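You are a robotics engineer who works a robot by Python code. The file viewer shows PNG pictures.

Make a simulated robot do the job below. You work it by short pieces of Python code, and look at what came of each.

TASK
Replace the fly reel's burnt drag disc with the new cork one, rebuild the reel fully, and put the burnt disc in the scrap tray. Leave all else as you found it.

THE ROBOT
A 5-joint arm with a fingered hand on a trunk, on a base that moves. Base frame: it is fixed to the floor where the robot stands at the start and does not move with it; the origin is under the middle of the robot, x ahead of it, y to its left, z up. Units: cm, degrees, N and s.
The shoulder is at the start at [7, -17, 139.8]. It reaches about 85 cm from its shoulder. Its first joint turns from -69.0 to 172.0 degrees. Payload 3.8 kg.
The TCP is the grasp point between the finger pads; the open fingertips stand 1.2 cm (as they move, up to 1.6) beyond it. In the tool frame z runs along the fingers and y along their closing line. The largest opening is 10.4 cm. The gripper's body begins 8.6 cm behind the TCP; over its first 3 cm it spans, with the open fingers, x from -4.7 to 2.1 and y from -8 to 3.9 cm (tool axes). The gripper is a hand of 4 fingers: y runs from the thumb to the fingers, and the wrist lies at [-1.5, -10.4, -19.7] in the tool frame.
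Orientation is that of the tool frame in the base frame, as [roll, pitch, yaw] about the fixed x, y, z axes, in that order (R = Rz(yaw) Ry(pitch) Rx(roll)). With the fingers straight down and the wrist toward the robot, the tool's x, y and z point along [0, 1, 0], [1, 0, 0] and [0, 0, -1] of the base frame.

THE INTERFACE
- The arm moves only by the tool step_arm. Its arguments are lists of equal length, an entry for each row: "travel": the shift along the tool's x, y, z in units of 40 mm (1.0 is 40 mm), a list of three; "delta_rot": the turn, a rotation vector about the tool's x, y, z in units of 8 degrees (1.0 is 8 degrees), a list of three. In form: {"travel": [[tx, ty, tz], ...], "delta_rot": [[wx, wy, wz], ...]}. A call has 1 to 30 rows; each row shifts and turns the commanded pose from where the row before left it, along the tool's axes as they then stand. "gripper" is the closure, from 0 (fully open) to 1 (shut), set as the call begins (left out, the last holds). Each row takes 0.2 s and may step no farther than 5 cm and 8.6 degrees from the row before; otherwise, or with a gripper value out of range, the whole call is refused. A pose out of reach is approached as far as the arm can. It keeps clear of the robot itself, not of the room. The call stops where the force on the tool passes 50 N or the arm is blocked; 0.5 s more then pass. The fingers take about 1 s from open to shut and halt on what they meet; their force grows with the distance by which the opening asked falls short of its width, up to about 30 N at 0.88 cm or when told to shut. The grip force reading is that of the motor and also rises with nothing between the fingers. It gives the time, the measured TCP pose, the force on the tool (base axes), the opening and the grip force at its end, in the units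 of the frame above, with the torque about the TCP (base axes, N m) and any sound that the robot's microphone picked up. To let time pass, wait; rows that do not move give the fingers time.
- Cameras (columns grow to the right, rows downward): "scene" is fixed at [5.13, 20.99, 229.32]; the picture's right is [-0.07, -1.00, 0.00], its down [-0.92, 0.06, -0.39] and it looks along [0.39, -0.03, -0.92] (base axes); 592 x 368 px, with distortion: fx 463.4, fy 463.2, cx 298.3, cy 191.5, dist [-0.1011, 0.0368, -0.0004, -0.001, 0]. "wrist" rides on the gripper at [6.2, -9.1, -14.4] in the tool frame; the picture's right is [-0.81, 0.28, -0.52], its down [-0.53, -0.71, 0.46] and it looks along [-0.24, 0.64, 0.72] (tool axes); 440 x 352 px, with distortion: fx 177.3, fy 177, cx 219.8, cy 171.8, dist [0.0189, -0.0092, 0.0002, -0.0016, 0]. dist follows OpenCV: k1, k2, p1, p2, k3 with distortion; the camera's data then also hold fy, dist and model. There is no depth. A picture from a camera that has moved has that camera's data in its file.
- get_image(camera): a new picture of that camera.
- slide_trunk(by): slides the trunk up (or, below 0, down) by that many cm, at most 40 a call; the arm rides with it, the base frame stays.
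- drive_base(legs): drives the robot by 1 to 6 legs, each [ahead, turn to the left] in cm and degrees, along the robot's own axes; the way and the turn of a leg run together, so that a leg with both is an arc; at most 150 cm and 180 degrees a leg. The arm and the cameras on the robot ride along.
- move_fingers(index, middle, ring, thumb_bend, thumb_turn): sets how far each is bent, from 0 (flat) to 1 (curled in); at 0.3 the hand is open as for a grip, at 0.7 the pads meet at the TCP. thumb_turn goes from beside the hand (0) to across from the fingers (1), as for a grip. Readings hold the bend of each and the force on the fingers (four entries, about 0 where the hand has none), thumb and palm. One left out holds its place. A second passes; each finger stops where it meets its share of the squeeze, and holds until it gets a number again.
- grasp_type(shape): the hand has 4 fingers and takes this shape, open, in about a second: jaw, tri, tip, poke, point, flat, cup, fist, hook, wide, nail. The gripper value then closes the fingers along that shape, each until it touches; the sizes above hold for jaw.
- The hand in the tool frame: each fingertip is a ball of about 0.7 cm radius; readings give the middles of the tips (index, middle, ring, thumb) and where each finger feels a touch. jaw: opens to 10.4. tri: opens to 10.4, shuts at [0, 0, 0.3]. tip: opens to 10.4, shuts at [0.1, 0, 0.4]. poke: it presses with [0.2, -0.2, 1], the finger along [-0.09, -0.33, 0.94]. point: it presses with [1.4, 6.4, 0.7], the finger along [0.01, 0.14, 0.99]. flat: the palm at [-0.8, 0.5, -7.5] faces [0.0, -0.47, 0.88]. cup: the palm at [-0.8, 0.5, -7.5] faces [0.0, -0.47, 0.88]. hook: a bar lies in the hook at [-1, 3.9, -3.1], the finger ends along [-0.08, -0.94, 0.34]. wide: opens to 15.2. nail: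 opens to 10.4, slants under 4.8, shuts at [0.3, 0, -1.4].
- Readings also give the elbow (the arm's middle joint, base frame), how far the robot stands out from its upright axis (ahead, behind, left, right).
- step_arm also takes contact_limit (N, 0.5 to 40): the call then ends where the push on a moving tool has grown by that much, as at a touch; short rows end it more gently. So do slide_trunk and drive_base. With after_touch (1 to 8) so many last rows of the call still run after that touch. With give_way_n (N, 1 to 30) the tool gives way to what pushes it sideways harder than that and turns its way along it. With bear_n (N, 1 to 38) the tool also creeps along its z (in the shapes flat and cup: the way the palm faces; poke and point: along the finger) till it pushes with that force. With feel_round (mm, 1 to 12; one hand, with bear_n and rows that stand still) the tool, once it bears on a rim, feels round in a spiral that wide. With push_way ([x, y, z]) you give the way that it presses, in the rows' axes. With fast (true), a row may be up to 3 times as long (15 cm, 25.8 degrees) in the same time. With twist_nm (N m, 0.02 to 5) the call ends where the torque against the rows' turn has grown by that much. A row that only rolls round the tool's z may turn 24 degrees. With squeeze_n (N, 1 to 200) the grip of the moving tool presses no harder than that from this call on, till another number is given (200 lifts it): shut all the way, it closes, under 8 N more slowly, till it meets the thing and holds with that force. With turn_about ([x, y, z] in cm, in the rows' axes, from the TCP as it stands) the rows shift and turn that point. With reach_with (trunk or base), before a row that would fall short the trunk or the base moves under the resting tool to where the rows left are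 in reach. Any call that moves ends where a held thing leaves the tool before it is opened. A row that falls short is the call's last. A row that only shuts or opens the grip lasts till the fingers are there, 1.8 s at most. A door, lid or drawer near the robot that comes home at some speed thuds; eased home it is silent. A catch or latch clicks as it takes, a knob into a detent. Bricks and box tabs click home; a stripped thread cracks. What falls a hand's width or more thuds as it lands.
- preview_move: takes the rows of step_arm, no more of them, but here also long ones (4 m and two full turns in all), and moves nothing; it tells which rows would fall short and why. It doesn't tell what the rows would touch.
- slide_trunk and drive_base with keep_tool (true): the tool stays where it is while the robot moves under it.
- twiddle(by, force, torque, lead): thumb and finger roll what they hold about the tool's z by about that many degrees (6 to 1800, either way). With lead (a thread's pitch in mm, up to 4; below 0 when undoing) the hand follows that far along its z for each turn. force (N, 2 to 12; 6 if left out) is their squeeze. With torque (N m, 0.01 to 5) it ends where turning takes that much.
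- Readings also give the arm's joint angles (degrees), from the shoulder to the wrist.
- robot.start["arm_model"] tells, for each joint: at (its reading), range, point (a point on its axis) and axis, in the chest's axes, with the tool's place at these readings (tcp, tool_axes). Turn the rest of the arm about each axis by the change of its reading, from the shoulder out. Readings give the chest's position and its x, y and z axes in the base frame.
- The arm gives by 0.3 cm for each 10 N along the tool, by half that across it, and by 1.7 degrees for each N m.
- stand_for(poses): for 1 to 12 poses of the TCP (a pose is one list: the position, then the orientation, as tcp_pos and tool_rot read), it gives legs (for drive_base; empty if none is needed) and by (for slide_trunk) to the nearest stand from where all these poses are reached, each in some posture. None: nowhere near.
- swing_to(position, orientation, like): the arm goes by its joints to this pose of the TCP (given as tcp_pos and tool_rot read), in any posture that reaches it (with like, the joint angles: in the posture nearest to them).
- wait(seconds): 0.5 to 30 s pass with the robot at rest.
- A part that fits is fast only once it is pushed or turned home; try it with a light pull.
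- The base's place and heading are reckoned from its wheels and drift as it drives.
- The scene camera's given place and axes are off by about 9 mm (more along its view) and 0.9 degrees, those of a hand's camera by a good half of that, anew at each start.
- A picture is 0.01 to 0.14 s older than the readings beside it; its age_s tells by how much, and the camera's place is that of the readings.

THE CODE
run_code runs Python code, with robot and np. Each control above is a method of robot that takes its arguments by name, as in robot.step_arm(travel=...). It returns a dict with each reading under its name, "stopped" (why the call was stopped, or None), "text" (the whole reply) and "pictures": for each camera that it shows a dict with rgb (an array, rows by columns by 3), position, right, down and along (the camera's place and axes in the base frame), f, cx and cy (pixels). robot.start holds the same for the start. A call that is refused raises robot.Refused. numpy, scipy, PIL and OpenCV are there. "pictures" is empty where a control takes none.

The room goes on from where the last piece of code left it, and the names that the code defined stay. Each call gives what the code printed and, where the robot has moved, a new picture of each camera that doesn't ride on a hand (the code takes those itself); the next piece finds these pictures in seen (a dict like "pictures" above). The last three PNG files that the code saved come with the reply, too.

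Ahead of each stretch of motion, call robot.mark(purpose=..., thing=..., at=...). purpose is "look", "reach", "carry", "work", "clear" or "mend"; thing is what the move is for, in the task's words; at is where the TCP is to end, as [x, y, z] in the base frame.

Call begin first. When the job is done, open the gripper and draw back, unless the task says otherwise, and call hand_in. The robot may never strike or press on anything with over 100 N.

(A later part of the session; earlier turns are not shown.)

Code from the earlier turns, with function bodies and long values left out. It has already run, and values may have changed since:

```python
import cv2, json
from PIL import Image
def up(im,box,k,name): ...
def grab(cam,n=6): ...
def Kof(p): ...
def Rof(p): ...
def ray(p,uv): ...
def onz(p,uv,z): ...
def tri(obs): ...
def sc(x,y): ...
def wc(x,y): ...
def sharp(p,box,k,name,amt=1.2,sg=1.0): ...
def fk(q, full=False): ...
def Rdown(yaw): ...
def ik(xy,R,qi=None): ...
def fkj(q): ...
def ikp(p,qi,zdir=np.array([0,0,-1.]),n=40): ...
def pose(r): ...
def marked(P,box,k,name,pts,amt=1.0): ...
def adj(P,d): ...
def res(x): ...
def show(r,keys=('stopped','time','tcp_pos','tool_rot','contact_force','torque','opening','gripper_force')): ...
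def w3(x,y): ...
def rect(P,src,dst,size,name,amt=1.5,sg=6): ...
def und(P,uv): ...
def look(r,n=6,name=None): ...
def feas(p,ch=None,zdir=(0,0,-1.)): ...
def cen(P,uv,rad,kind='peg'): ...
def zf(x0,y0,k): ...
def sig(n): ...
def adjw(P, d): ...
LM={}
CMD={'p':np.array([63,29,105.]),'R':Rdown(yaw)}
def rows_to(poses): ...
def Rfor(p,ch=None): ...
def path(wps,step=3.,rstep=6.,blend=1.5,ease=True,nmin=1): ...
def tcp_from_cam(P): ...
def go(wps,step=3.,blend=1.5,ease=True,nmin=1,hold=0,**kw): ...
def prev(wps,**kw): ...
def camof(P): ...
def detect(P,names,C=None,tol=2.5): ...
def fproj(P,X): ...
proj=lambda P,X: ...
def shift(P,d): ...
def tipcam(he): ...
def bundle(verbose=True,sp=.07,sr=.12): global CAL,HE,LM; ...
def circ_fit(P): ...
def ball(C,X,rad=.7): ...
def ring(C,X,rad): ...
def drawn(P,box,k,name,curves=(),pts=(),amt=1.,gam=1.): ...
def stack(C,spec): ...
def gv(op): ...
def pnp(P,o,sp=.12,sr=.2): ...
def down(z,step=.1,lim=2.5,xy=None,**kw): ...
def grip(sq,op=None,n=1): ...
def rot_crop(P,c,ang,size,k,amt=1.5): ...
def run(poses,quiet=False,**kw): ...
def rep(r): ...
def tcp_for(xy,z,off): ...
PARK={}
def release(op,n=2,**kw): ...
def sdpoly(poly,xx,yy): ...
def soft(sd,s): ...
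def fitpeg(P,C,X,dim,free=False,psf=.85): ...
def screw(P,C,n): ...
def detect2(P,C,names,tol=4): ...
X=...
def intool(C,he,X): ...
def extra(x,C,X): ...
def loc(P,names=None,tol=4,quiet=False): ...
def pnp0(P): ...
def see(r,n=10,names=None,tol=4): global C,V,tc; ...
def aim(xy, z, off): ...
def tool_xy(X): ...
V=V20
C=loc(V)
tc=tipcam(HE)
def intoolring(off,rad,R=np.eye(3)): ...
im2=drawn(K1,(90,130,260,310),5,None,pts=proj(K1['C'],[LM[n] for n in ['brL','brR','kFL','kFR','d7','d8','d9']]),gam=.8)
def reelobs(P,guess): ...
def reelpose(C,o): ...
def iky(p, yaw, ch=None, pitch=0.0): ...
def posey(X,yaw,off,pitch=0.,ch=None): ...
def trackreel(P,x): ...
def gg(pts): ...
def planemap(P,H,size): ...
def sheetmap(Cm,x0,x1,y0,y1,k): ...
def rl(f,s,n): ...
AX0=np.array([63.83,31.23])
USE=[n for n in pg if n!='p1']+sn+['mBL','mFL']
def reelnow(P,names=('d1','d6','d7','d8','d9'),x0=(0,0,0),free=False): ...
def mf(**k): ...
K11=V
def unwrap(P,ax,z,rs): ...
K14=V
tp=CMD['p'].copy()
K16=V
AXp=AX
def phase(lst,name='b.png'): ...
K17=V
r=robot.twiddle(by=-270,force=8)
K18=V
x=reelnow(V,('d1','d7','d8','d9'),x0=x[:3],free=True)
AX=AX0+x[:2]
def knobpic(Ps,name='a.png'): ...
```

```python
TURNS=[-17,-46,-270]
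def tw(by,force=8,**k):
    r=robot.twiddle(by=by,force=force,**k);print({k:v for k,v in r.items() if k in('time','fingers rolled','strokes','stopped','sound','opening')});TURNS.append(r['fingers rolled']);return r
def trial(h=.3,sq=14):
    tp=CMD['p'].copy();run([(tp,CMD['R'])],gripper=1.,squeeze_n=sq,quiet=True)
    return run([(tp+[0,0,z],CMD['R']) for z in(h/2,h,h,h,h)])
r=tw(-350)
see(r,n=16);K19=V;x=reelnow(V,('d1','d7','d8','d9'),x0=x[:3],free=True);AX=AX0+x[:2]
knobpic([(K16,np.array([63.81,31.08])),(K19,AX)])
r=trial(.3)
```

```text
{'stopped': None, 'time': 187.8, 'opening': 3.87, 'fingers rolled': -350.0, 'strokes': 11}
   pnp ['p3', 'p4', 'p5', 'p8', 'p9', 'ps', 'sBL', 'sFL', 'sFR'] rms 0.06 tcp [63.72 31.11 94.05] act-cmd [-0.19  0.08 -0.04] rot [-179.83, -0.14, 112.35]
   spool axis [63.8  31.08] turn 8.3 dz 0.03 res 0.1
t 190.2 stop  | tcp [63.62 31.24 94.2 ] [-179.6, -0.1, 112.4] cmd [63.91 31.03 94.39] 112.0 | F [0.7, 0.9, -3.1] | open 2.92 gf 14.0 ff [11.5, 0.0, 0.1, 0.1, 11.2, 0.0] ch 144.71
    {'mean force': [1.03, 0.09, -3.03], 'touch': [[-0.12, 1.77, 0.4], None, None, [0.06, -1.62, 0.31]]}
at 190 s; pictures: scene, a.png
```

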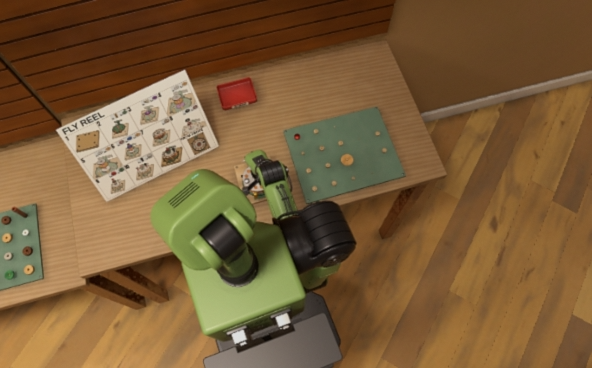

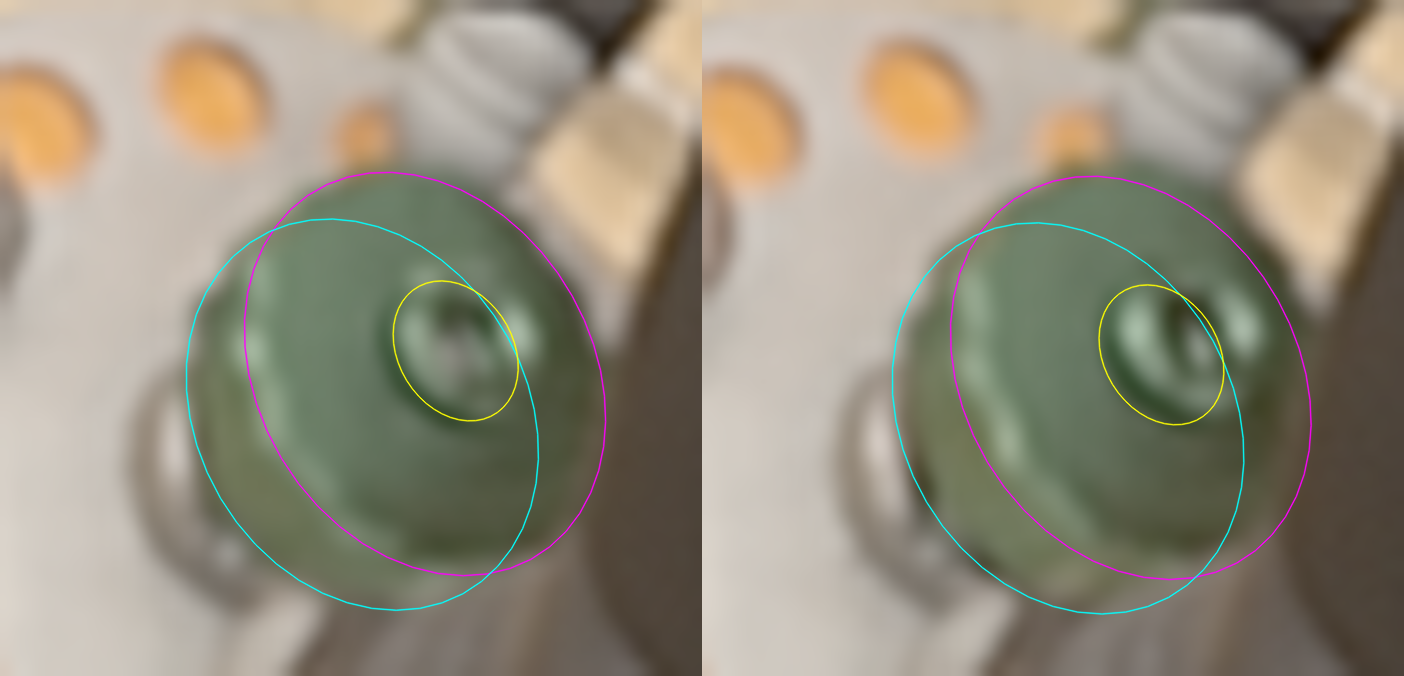

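```python
r=run([(CMD['p']-[0,0,.1],CMD['R'])],quiet=True)
r=tw(-360)
see(r,n=16);K20=V;x=reelnow(V,('d1','d7','d8','d9'),x0=x[:3],free=True);AXp=AX;AX=AX0+x[:2]
knobpic([(K19,AXp),(K20,AX)])
```

```text
{'stopped': None, 'time': 213.0, 'opening': 3.79, 'fingers rolled': -361.0, 'strokes': 11}
   pnp ['p3', 'p4', 'p5', 'p8', 'p9', 'ps', 'sBL', 'sFL', 'sFR'] rms 0.08 tcp [63.63 31.09 94.18] act-cmd [-0.28  0.07 -0.11] rot [-179.8, -0.13, 112.34]
   spool axis [63.75 31.12] turn 6.8 dz 0.03 res 0.12
at 213 s; pictures: scene, a.png
```

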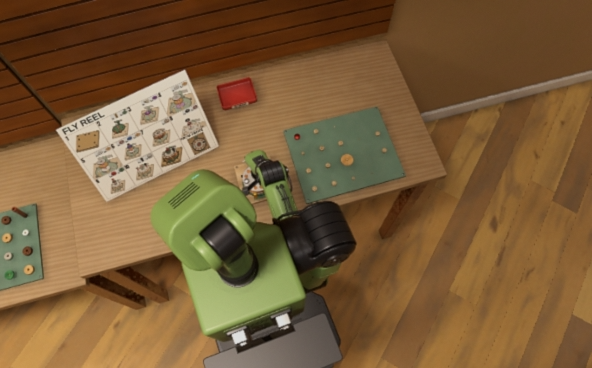

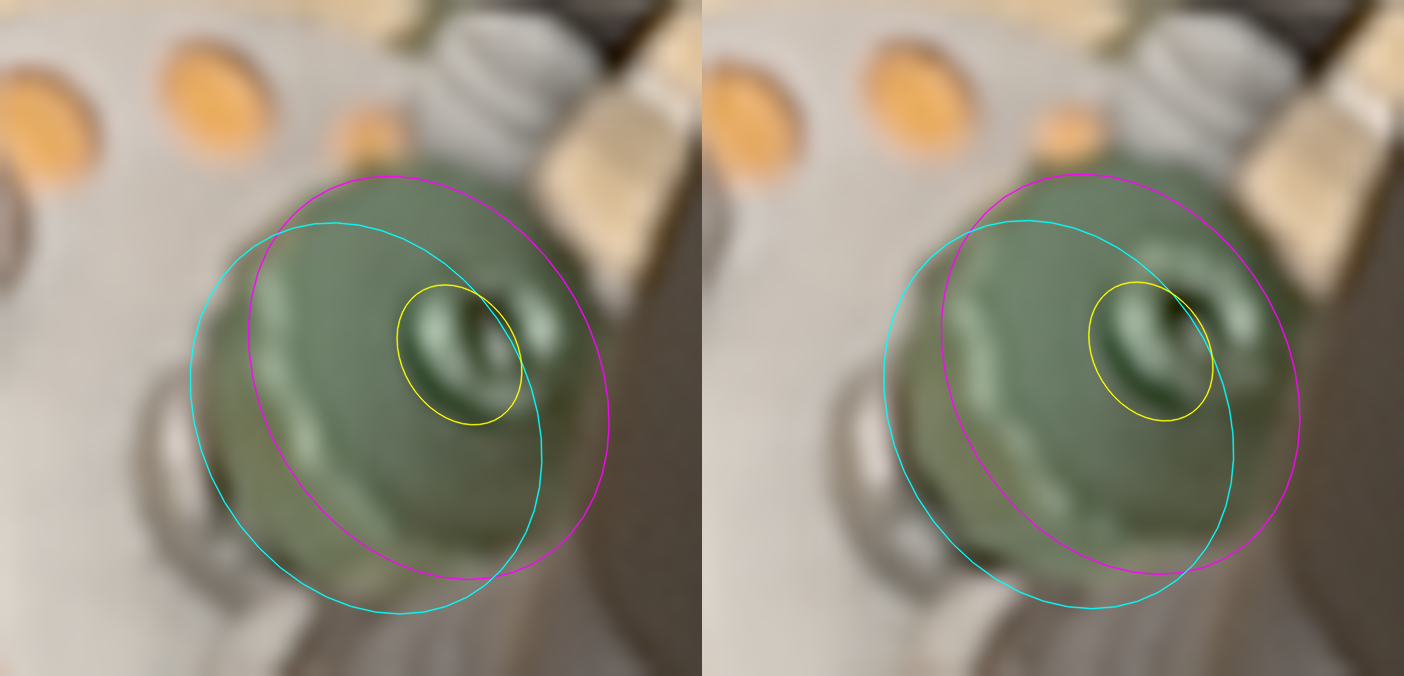

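```python
r=trial(.3)
if r['mean force'][2]<-1.5:
    r=tw(-360)
    see(r,n=16);K21=V;x=reelnow(V,('d1','d7','d8','d9'),x0=x[:3],free=True);AXp=AX;AX=AX0+x[:2]
    knobpic([(K20,AXp),(K21,AX)])
```

```text
t 215.6 stop  | tcp [63.69 31.25 94.37] [-179.6, -0.1, 112.3] cmd [63.91 31.03 94.59] 112.0 | F [-0.1, 0.3, -4.5] | open 2.94 gf 14.3 ff [12.4, 0.0, 0.1, 0.0, 12.5, 0.0] ch 144.74
    {'mean force': [0.33, 0.25, -3.99], 'touch': [[-0.05, 1.86, 0.39], None, None, [-0.11, -1.6, 0.31]]}
{'stopped': None, 'time': 236.1, 'opening': 3.94, 'fingers rolled': -357.0, 'strokes': 10}
   pnp ['p3', 'p4', 'p5', 'p8', 'p9', 'ps', 'sBL', 'sFL', 'sFR'] rms 0.06 tcp [63.67 31.05 94.55] act-cmd [-0.24  0.02 -0.04] rot [-179.81, -0.14, 112.33]
   spool axis [63.81 31.08] turn 7.6 dz 0.04 res 0.07
at 236 s; pictures: scene, a.png
```

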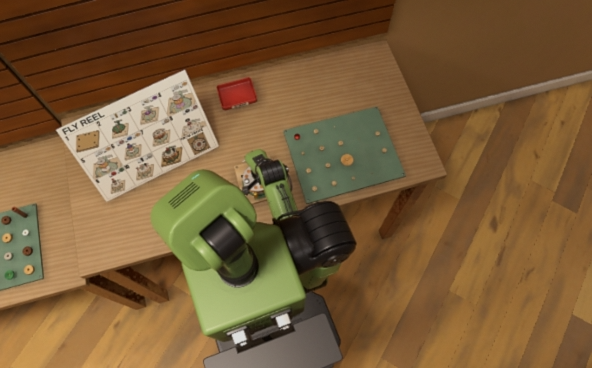

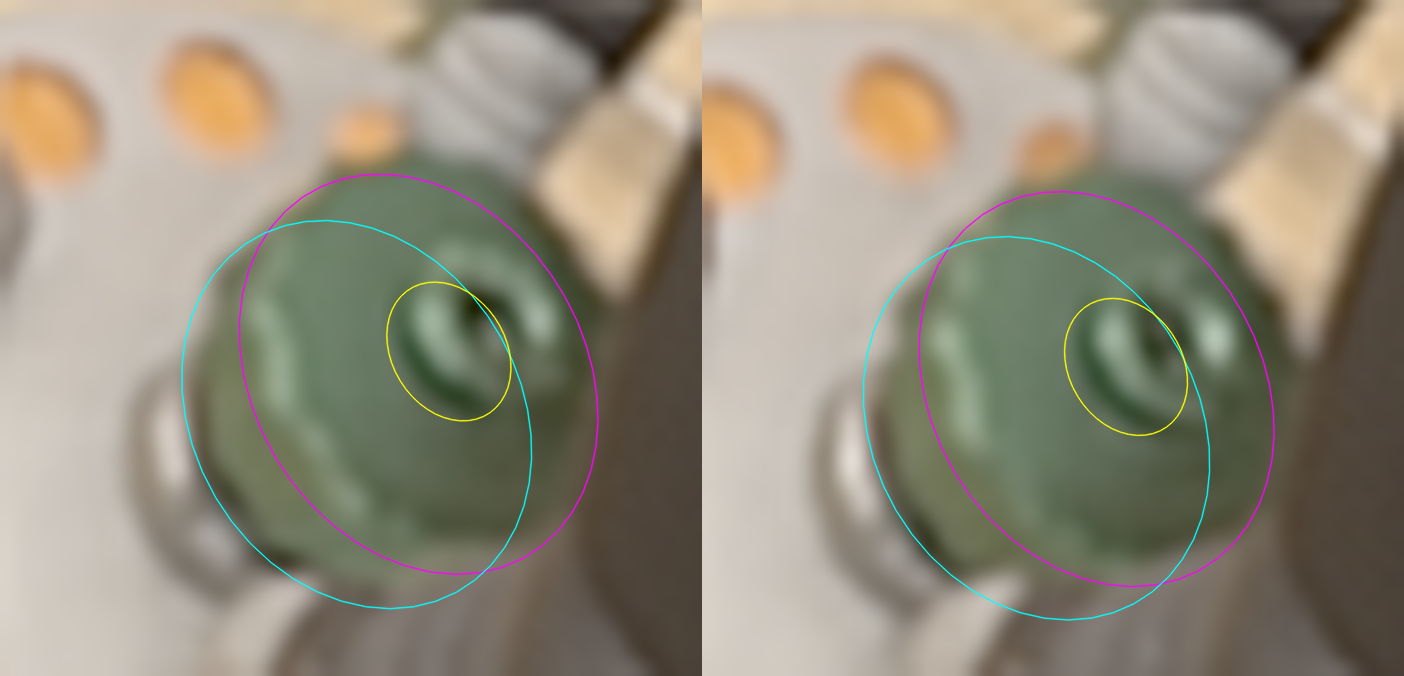

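```python
r=trial(.35)
see(r,n=12);K22=V;x=reelnow(V,('d1','d7','d8','d9'),x0=x[:3],free=True);AXp=AX;AX=AX0+x[:2]
knobpic([(K21,AXp),(K22,AX)])
```

```text
t 238.6 stop  | tcp [63.73 31.21 94.85] [-179.7, -0.1, 112.4] cmd [63.91 31.03 94.94] 112.0 | F [-0.6, -0.8, 0.1] | open 3.06 gf 14.0 ff [11.5, 0.0, 0.1, 0.1, 11.7, 0.0] ch 144.72
    {'mean force': [0.3, -0.22, -0.37], 'touch': [[-0.08, 1.95, 0.43], None, None, [0.19, -1.59, 0.27]]}
   pnp ['p3', 'p4', 'p5', 'p8', 'p9', 'ps', 'sBL', 'sFL', 'sFR'] rms 0.05 tcp [63.71 31.12 94.88] act-cmd [-0.2   0.09 -0.06] rot [-179.85, -0.22, 112.38]
   spool axis [63.82 31.08] turn 7.9 dz 0.03 res 0.13
at 239 s; pictures: scene, a.png
```

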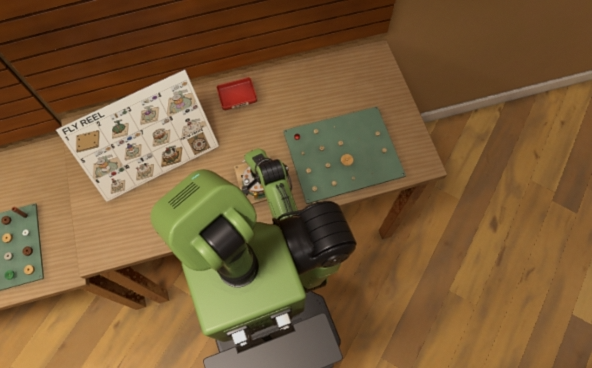

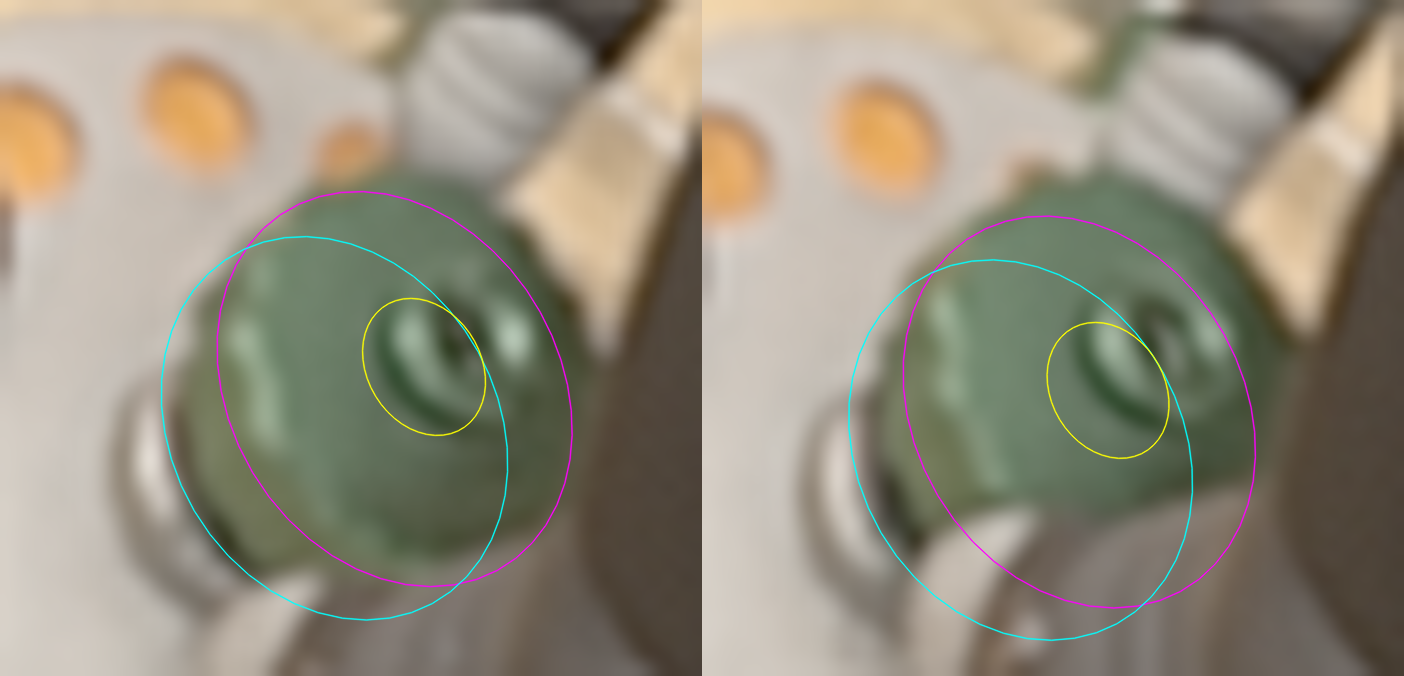

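```python
KNOBHOLD={'V':K22,'axis_tool':tool_xy(np.r_[AX,94.3])};print(KNOBHOLD['axis_tool'])
kxy=np.array([77.5,24.])
robot.mark(purpose='carry',thing='fly reel drag knob',at=[kxy[0],kxy[1],87.7])
r=down(96.6,step=.35,lim=3,xy=CMD['p'][:2]+[.08,-.03])
see(r,n=12);K23=V
drawn(V,(160,150,270,260),10,'a.png',[ring(C,np.r_[AX,92.9],1.1),ring(C,np.r_[AX,94.3],.4)],gam=.7)
if r['stopped'] is None and r['opening']>2.5:
    r=go([CMD['p']+[0,0,1.2],np.r_[kxy,94],np.r_[kxy,88.4]],step=2.5,quiet=True)
    r=down(87.2,step=.12,lim=2.5);print(r['fingertips'])
    see(r,n=10,tol=6);sharp(V,(160,150,270,260),8,'b.png')
```

```text
[-0.08  0.09  0.58]
t 240.1 stop  | tcp [63.77 31.12 96.57] [-179.7, -0.2, 112.4] cmd [63.99 31.   96.6 ] 112.2 | F [0.3, 0.0, -0.6] | open 3.07 gf 13.9 ff [11.7, 0.0, 0.0, 0.1, 11.8, 0.0] ch 144.72
    {'touch': [[-0.14, 1.73, 0.39], None, None, [0.12, -1.57, 0.32]]}
   pnp ['p3', 'p4', 'p5', 'p8', 'p9', 'ps', 'sBL', 'sFL', 'sFR'] rms 0.06 tcp [63.7  31.09 96.5 ] act-cmd [-0.29  0.09 -0.1 ] rot [-179.85, -0.28, 112.44]
t 246.4 stop stopped in row 10: the force on the tool changed by as much as was ask | tcp [77.43 24.11 87.33] [-180.0, -0.1, 96.2] cmd [77.5  24.   87.33] 96.0 | F [-0.5, 0.7, 0.6] | open 3.06 gf 14.0 ff [12.8, 0.1, 0.0, 0.0, 11.7, 0.0] ch 144.72
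    {'touch': [[-0.02, 1.95, 0.36], None, None, [0.08, -1.66, 0.21]]}
[[0.01, 2.14, 0.47], [-0.83, -0.23, -5.71], [-2.5, -0.48, -6.53], [-0.07, -2.06, 0.28]]
   pnp ['p3', 'p4', 'p5', 'ps', 'sBR'] rms 0.18 tcp [77.38 24.13 87.19] act-cmd [-0.12  0.13 -0.14] rot [179.96, -0.13, 96.06]
at 246 s; pictures: scene, a.png, b.png
```

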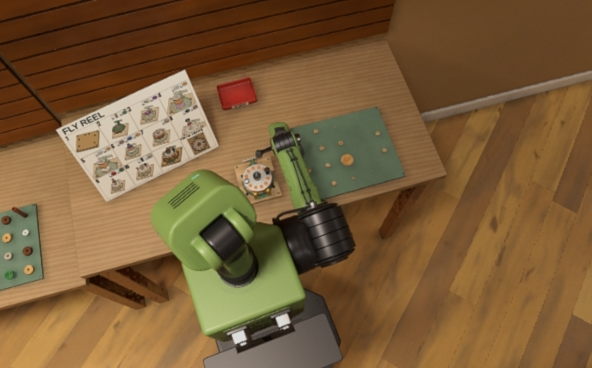

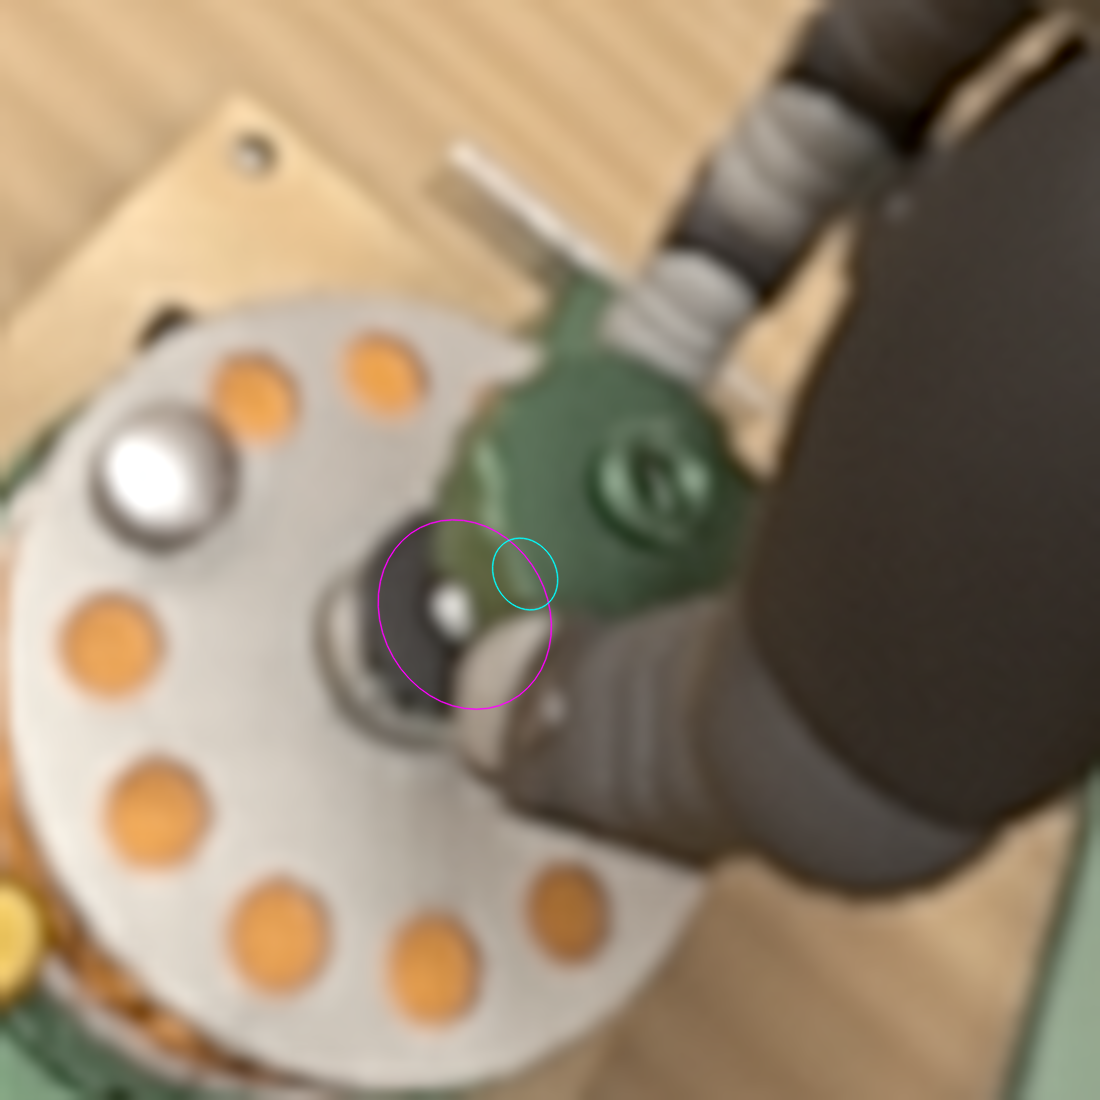

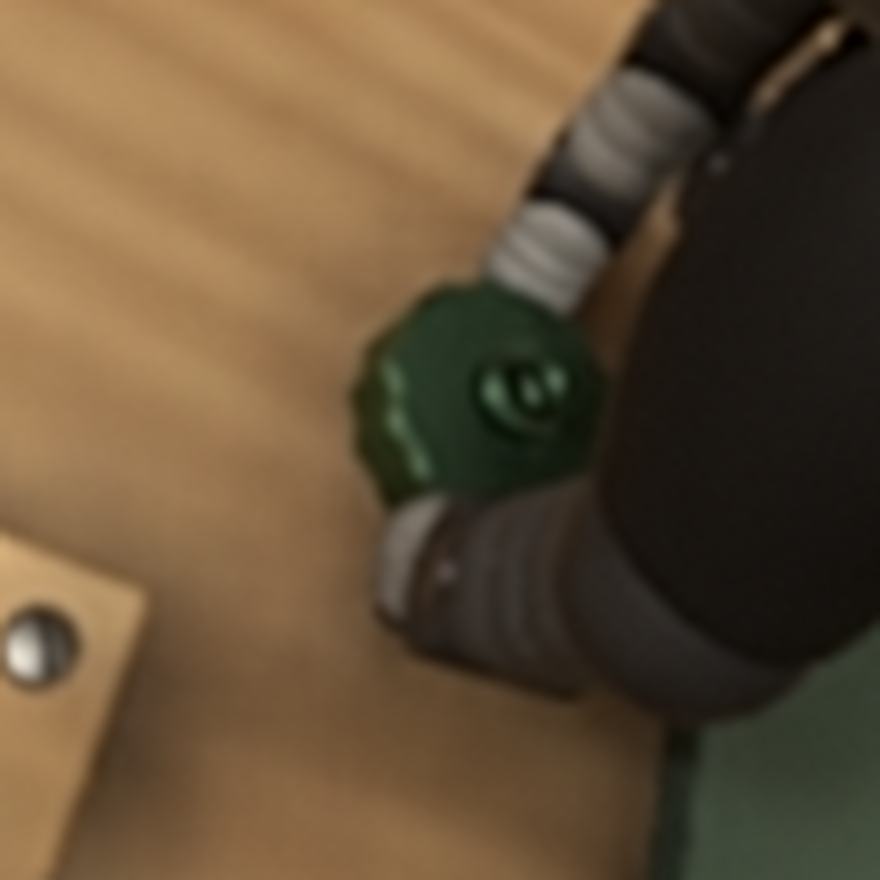

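```python
PARK['knob']={'p':CMD['p'].copy()}
robot.mark(purpose='clear',thing='fly reel drag knob',at=list(CMD['p']+[0,0,2]))
r=release(4.6,n=1);see(r,n=8,tol=6);PARK['knob']['V']=V;sharp(V,(160,150,270,260),8,'b.png')
tp=tcp_for(AX,96.6,np.array([.28,-.03]))
robot.mark(purpose='reach',thing='fly reel washer',at=[tp[0],tp[1],91.6])
r=go([CMD['p']+[0,0,4],np.r_[tp[:2]+[4,-2],98],tp],step=3,blend=2.5,quiet=True)
r=robot.grasp_type(shape='nail')
see(r,n=20);W1=V;x=reelnow(V,('d1','d6','d7','d8','d9'),x0=x[:3]);AX=AX0+x[:2]
drawn(V,(180,180,240,240),18,'a.png',[ring(C,np.r_[AX,91.21],1.25),ring(C,np.r_[AX,92.55],1.1),ring(C,np.r_[AX,94.2],.3)],gam=.7)
```

```text
pnp ['p3', 'p4', 'p5', 'ps', 'sBR'] rms 0.16 tcp [77.38 24.12 87.17] act-cmd [-0.12  0.12 -0.16] rot [-179.99, -0.1, 96.06]
t 248.6 stop stopped in row 2: the held thing left the tool; the commanded pose is  | tcp [77.48 24.09 87.36] [-179.9, -0.1, 96.2] cmd [77.48 24.09 87.36] 96.2 | F [-0.3, -0.3, 0.0] | open 4.77 gf 0.1 ff [0.2, 0.0, 0.0, 0.1, 0.0, 0.0] ch 144.72
   pnp ['p3', 'p4', 'p5', 'ps', 'sBR'] rms 0.18 tcp [77.4  24.12 87.23] act-cmd [-0.08  0.03 -0.13] rot [-179.99, -0.15, 96.07]
numpy/_core/fromnumeric.py:3860: RuntimeWarning: Mean of empty slice.
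  return _methods._mean(a, axis=axis, dtype=dtype,
numpy/_core/_methods.py:144: RuntimeWarning: invalid value encountered in divide
  ret = ret.dtype.type(ret / rcount)
Traceback (most recent call last):
  File "code73", line 8, in <module>
    see(r,n=20);W1=V;x=reelnow(V,('d1','d6','d7','d8','d9'),x0=x[:3]);AX=AX0+x[:2]
                       ~~~~~~~^^^^^^^^^^^^^^^^^^^^^^^^^^^^^^^^^^^^^^^
  File "code52", line 9, in reelnow
    uv=proj(Cm,p)[0];o[n]=cen(P,uv,np.linalg.norm(proj(Cm,p+.55*UC)-uv,axis=1).max()+1.2,'orange')
                          ~~~^^^^^^^^^^^^^^^^^^^^^^^^^^^^^^^^^^^^^^^^^^^^^^^^^^^^^^^^^^^^^^^^^^^^^
  File "code13", line 12, in cen
    bg=np.median(m[ring]);pk=np.percentile(m[ins],92)
                             ~~~~~~~~~~~~~^^^^^^^^^^^
IndexError: index -1 is out of bounds for axis 0 with size 0
at 252 s; pictures: scene, b.png
```

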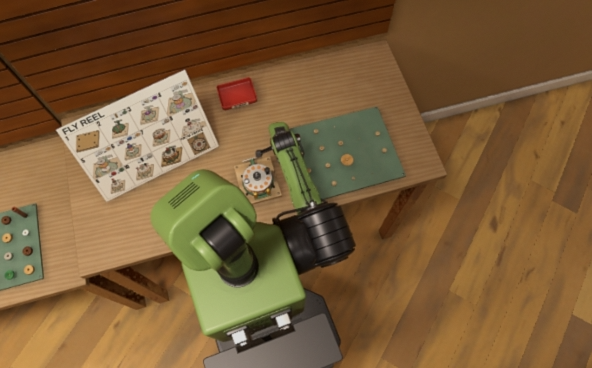

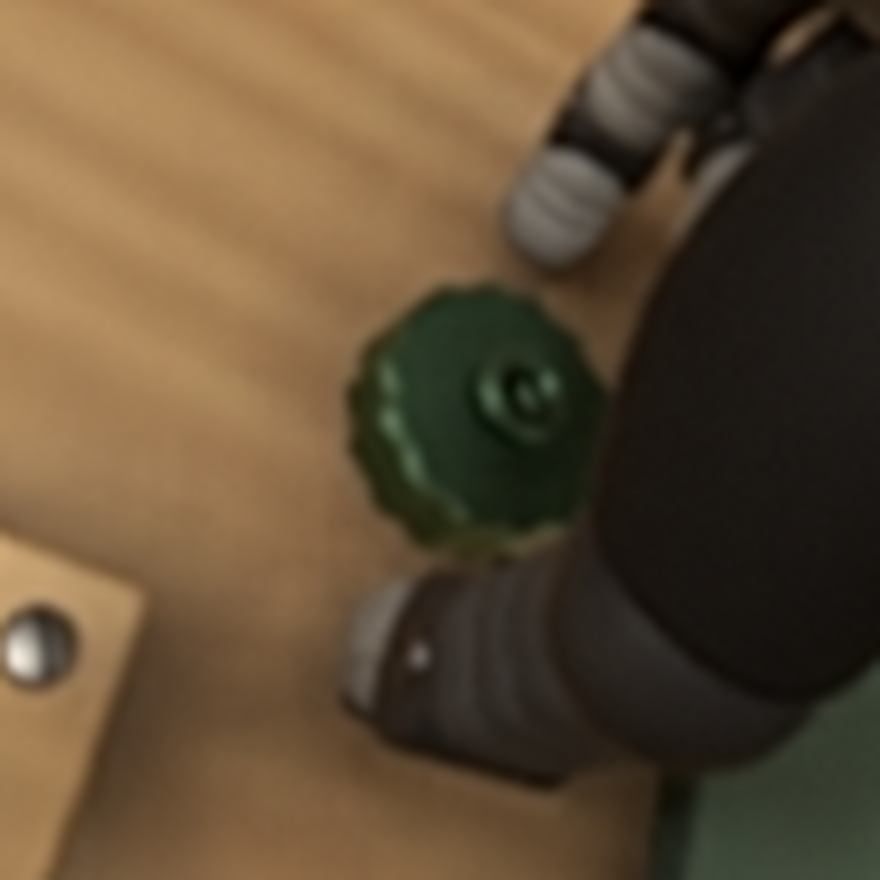

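```python
rep(r);print(r['fingertips'])
def go(wps,step=3.,blend=1.5,ease=True,nmin=1,hold=0,**kw):
    ps=path(wps,step=step,blend=blend,ease=ease,nmin=nmin);r=run(ps+[ps[-1]]*hold,**kw)
    if (r['stopped'] and 'contact_limit' not in kw) or any(k.startswith('out of reach') for k in r): raise RuntimeError('move ended early: %s'%r['stopped'])
    return r
def release(op,n=2,**kw):
    return run([(CMD['p'],CMD['R'])]*n,gripper=gv(op),squeeze_n=200,quiet=True,**kw)
sharp(V,(160,150,270,290),7,'b.png');PARK['knob']['V2']=V
CMD['p']=np.array([77.49,24.04,87.33]);CMD['R']=Rfor(CMD['p'])
r=go([CMD['p']+[0,0,4],np.r_[tp[:2]+[4,-2],98],tp],step=3,blend=2.5)
see(r,n=20);W1=V;x=reelnow(V,('d1','d6','d7','d8','d9'),x0=x[:3]);AX=AX0+x[:2]
drawn(V,(180,180,240,240),18,'a.png',[ring(C,np.r_[AX,91.21],1.25),ring(C,np.r_[AX,92.55],1.1),ring(C,np.r_[AX,94.2],.3)],gam=.7)
```

```text
t 249.5 stop  | tcp [77.46 24.09 87.34] [-179.9, -0.1, 96.2] cmd [77.48 24.09 87.36] 96.2 | F [0.0, -0.2, 0.0] | open 9.46 gf 0.1 ff [0.1, 0.0, 0.0, 0.0, 0.1, 0.0] ch 144.72
[[-0.04, 5.37, 0.39], [-0.89, -0.39, -4.65], [-2.56, -0.78, -5.51], [-0.03, -5.93, 0.29]]
t 256.5 stop  | tcp [63.95 31.03 96.71] [179.8, -0.2, 112.2] cmd [63.95 30.83 96.6 ] 112.0 | F [0.1, 0.2, -0.7] | open 9.46 gf 0.0 ff [0.0, 0.1, 0.1, 0.1, 0.0, 0.1] ch 144.72
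   pnp ['p3', 'p4', 'p5', 'p8', 'p9', 'ps', 'sBL', 'sFL', 'sFR'] rms 0.06 tcp [63.83 30.98 96.64] act-cmd [-0.13  0.15  0.04] rot [179.81, -0.25, 112.13]
   spool axis [63.84 31.12] turn 8.0 dz -0.00 res 1.41
at 259 s; pictures: scene, b.png, a.png
```

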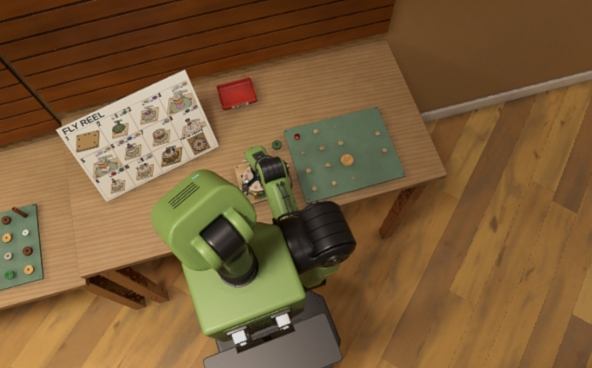

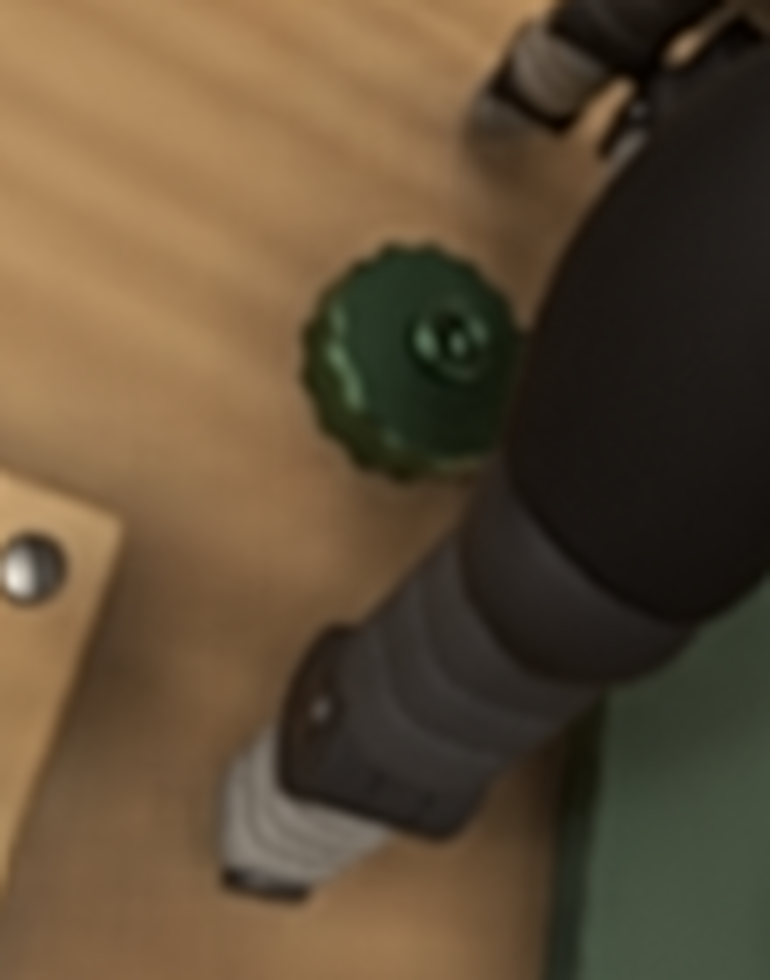

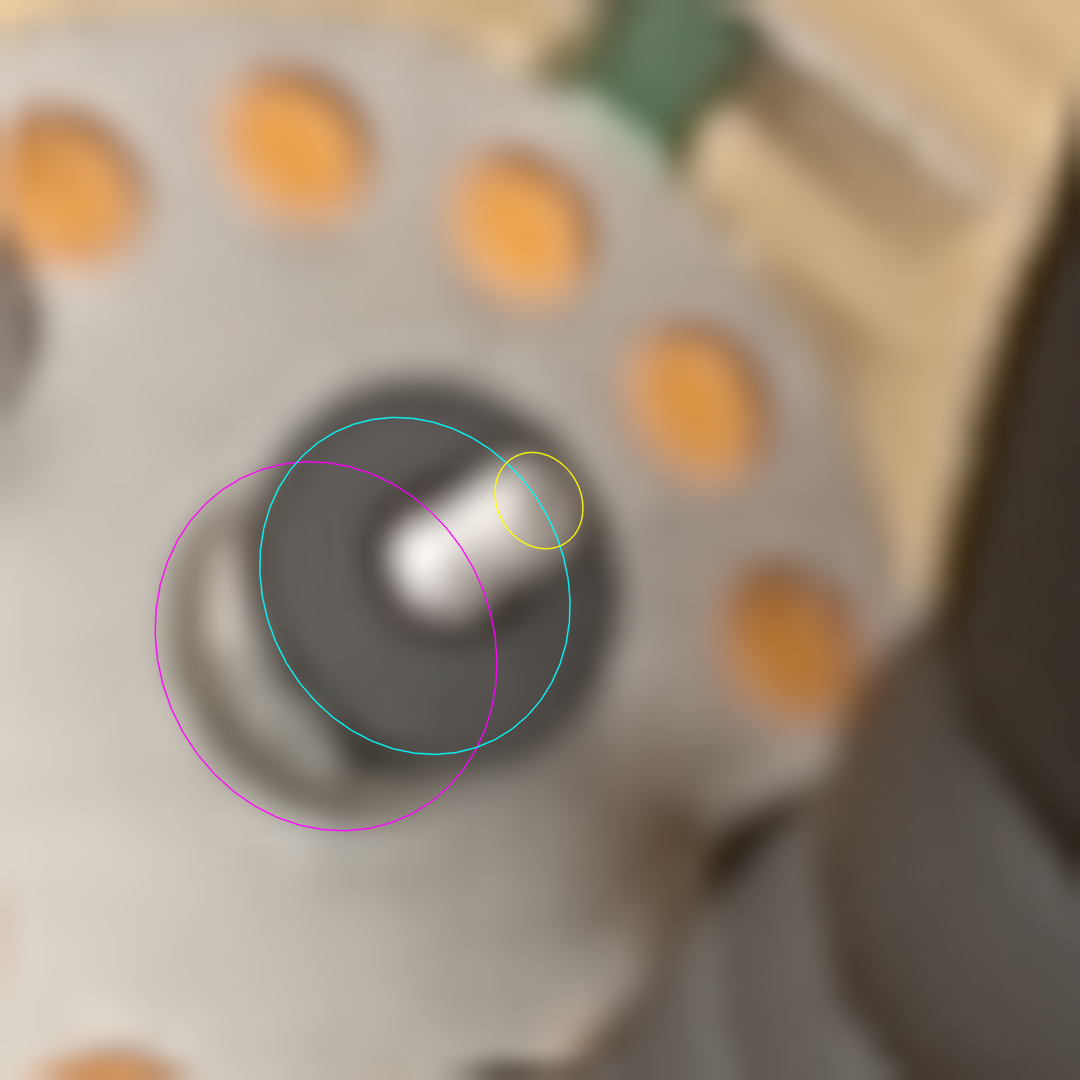

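```python
x=reelnow(V,('d1','d2','d3','d8','d9'),x0=x[:3]);AX=AX0+x[:2]
tp=aim(AX,91.55,(.3,-.05))
r=go([np.r_[tp[:2],93.6]],step=.6,gripper=gv(3.5),quiet=True,hold=1)
see(r,n=6);tp=aim(AX,91.55,(.3,-.05))
r=go([tp],step=.7,quiet=True)
r=grip(6)
see(r);print('axis',tool_xy(np.r_[AX,92.8]));ft=np.array(r['fingertips']);W2=V
drawn(V,(180,160,260,240),13,'a.png',[ball(tc,ft[i]) for i in(0,3)]+[ring(C,np.r_[AX,92.8],1.27)],gam=.7)
```

```text
spool axis [63.84 31.1 ] turn 7.9 dz 0.00 res 0.65
   pnp ['p3', 'p4', 'p5', 'p8', 'p9', 'ps', 'sBL', 'sFL', 'sFR'] rms 0.06 tcp [63.99 30.79 93.64] act-cmd [-0.13  0.1   0.04] rot [179.82, -0.19, 111.56]
t 264.8 stop  | tcp [63.88 30.93 91.6 ] [179.9, -0.1, 111.6] cmd [64.13 30.74 91.51] 111.2 | F [0.9, -0.2, -0.3] | open 2.31 gf 5.9 ff [3.5, 0.0, 0.1, 0.0, 2.6, 0.1] ch 144.72
    {'mean force': [0.66, 0.06, 0.02], 'touch': [[0.08, 1.17, -1.38], None, None, [0.46, -1.31, -1.42]]}
   tips [[0.32, 1.73, -1.41], [-0.82, -0.4, -4.86], [-2.47, -0.64, -5.73], [0.17, -2.03, -1.6]]
   pnp ['p3', 'p4', 'p5', 'p8', 'p9', 'ps', 'sBL', 'sFL', 'sFR'] rms 0.06 tcp [63.97 30.86 91.6 ] act-cmd [-0.15  0.12  0.1 ] rot [179.81, -0.1, 111.53]
axis [ 0.27 -0.03 -1.2 ]
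at 265 s; pictures: scene, a.png
```

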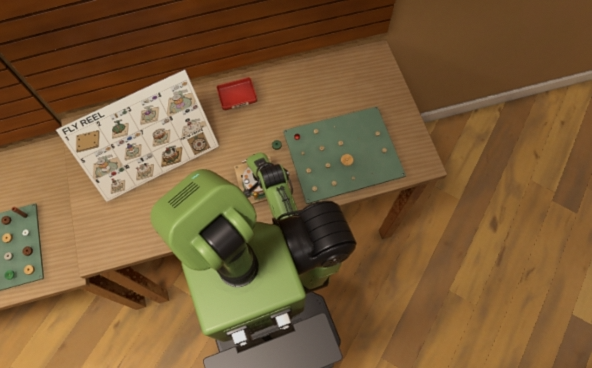

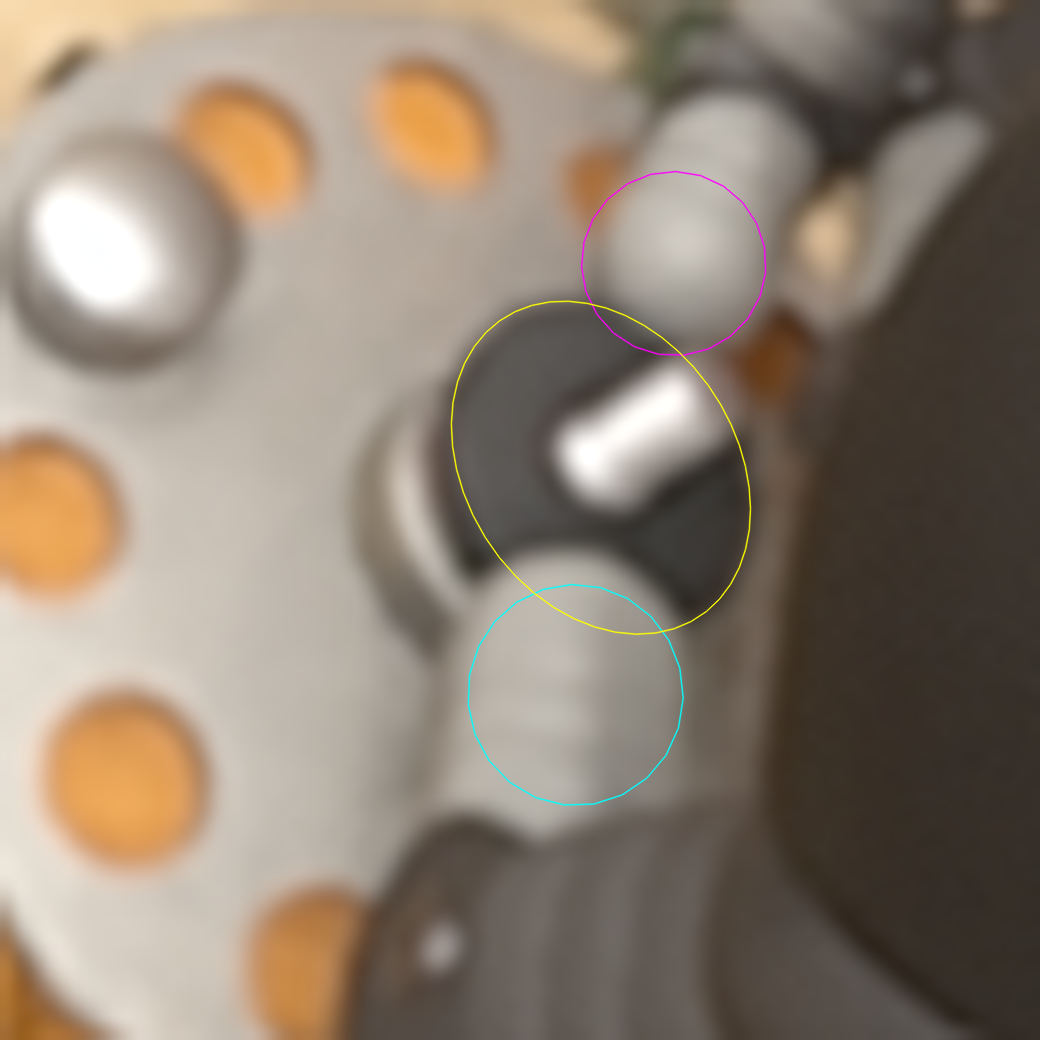

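```python
HOLD=np.array([.27,-.03,-1.05])  # underside centre of the held part, tool frame
robot.mark(purpose='carry',thing='fly reel washer',at=[LM['p0'][0],LM['p0'][1],86.8])
r=down(93.9,step=.4,lim=3)
see(r,n=8);W3=V
def heldpic(P,off,rad,th,name=None,box=(180,160,260,240),k=9,extra=()):
    return drawn(P,box,k,name,[intoolring(np.array(off)-[0,0,th],rad),intoolring(np.array(off),rad),intoolring(np.array(off)-[0,0,th],.42)]+list(extra),gam=.7)
im1=heldpic(W3,HOLD,1.27,.3)
assert r['stopped'] is None and r['opening']>2
X=LM['p0'];tp=tcp_for(X[:2],X[2]+HOLD[2]+1.3,HOLD[:2])
r=go([CMD['p']+[0,0,1.6],np.r_[tp[:2],92],tp],step=2.8)
see(r,n=12,tol=6,names=[n for n in USE if n!='p0']);W4=V;print('pin in tool',tool_xy(X))
im2=heldpic(W4,HOLD,1.27,.3,extra=[ring(C,X,.71),ring(C,X+[0,0,.45],.3)])
Image.fromarray(np.hstack([im1,im2])).save('a.png');marked(V,(0,0,440,352),3,'b.png',list(V['o'].values()))
```

```text
t 266.8 stop  | tcp [64.03 30.85 93.9 ] [179.8, -0.1, 111.6] cmd [64.13 30.74 93.9 ] 111.4 | F [-0.8, -0.1, 0.3] | open 1.99 gf 6.2 ff [4.9, 0.0, 0.0, 0.0, 9.0, 0.0] ch 144.72
    {'touch': [[0.18, 1.22, -1.28], None, None, [0.38, -1.29, -0.98]]}
   pnp ['p3', 'p4', 'p5', 'p8', 'p9', 'ps', 'sBL', 'sFL', 'sFR'] rms 0.05 tcp [64.02 30.84 93.86] act-cmd [-0.1   0.1  -0.04] rot [179.84, -0.15, 111.58]
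Traceback (most recent call last):
  File "code76", line 8, in <module>
    assert r['stopped'] is None and r['opening']>2
           ^^^^^^^^^^^^^^^^^^^^^^^^^^^^^^^^^^^^^^^
AssertionError
at 267 s; pictures: scene
```

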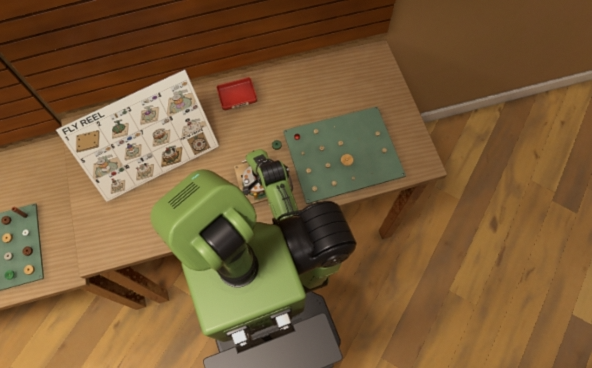

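```python
print(r['fingertips']);heldpic(W3,HOLD,1.27,.3,'a.png',k=13)
```

```text
[[0.32, 1.73, -1.41], [-0.9, -0.27, -5.81], [-2.47, -0.53, -6.49], [0.32, -1.77, -1.49]]
at 267 s; pictures: a.png
```

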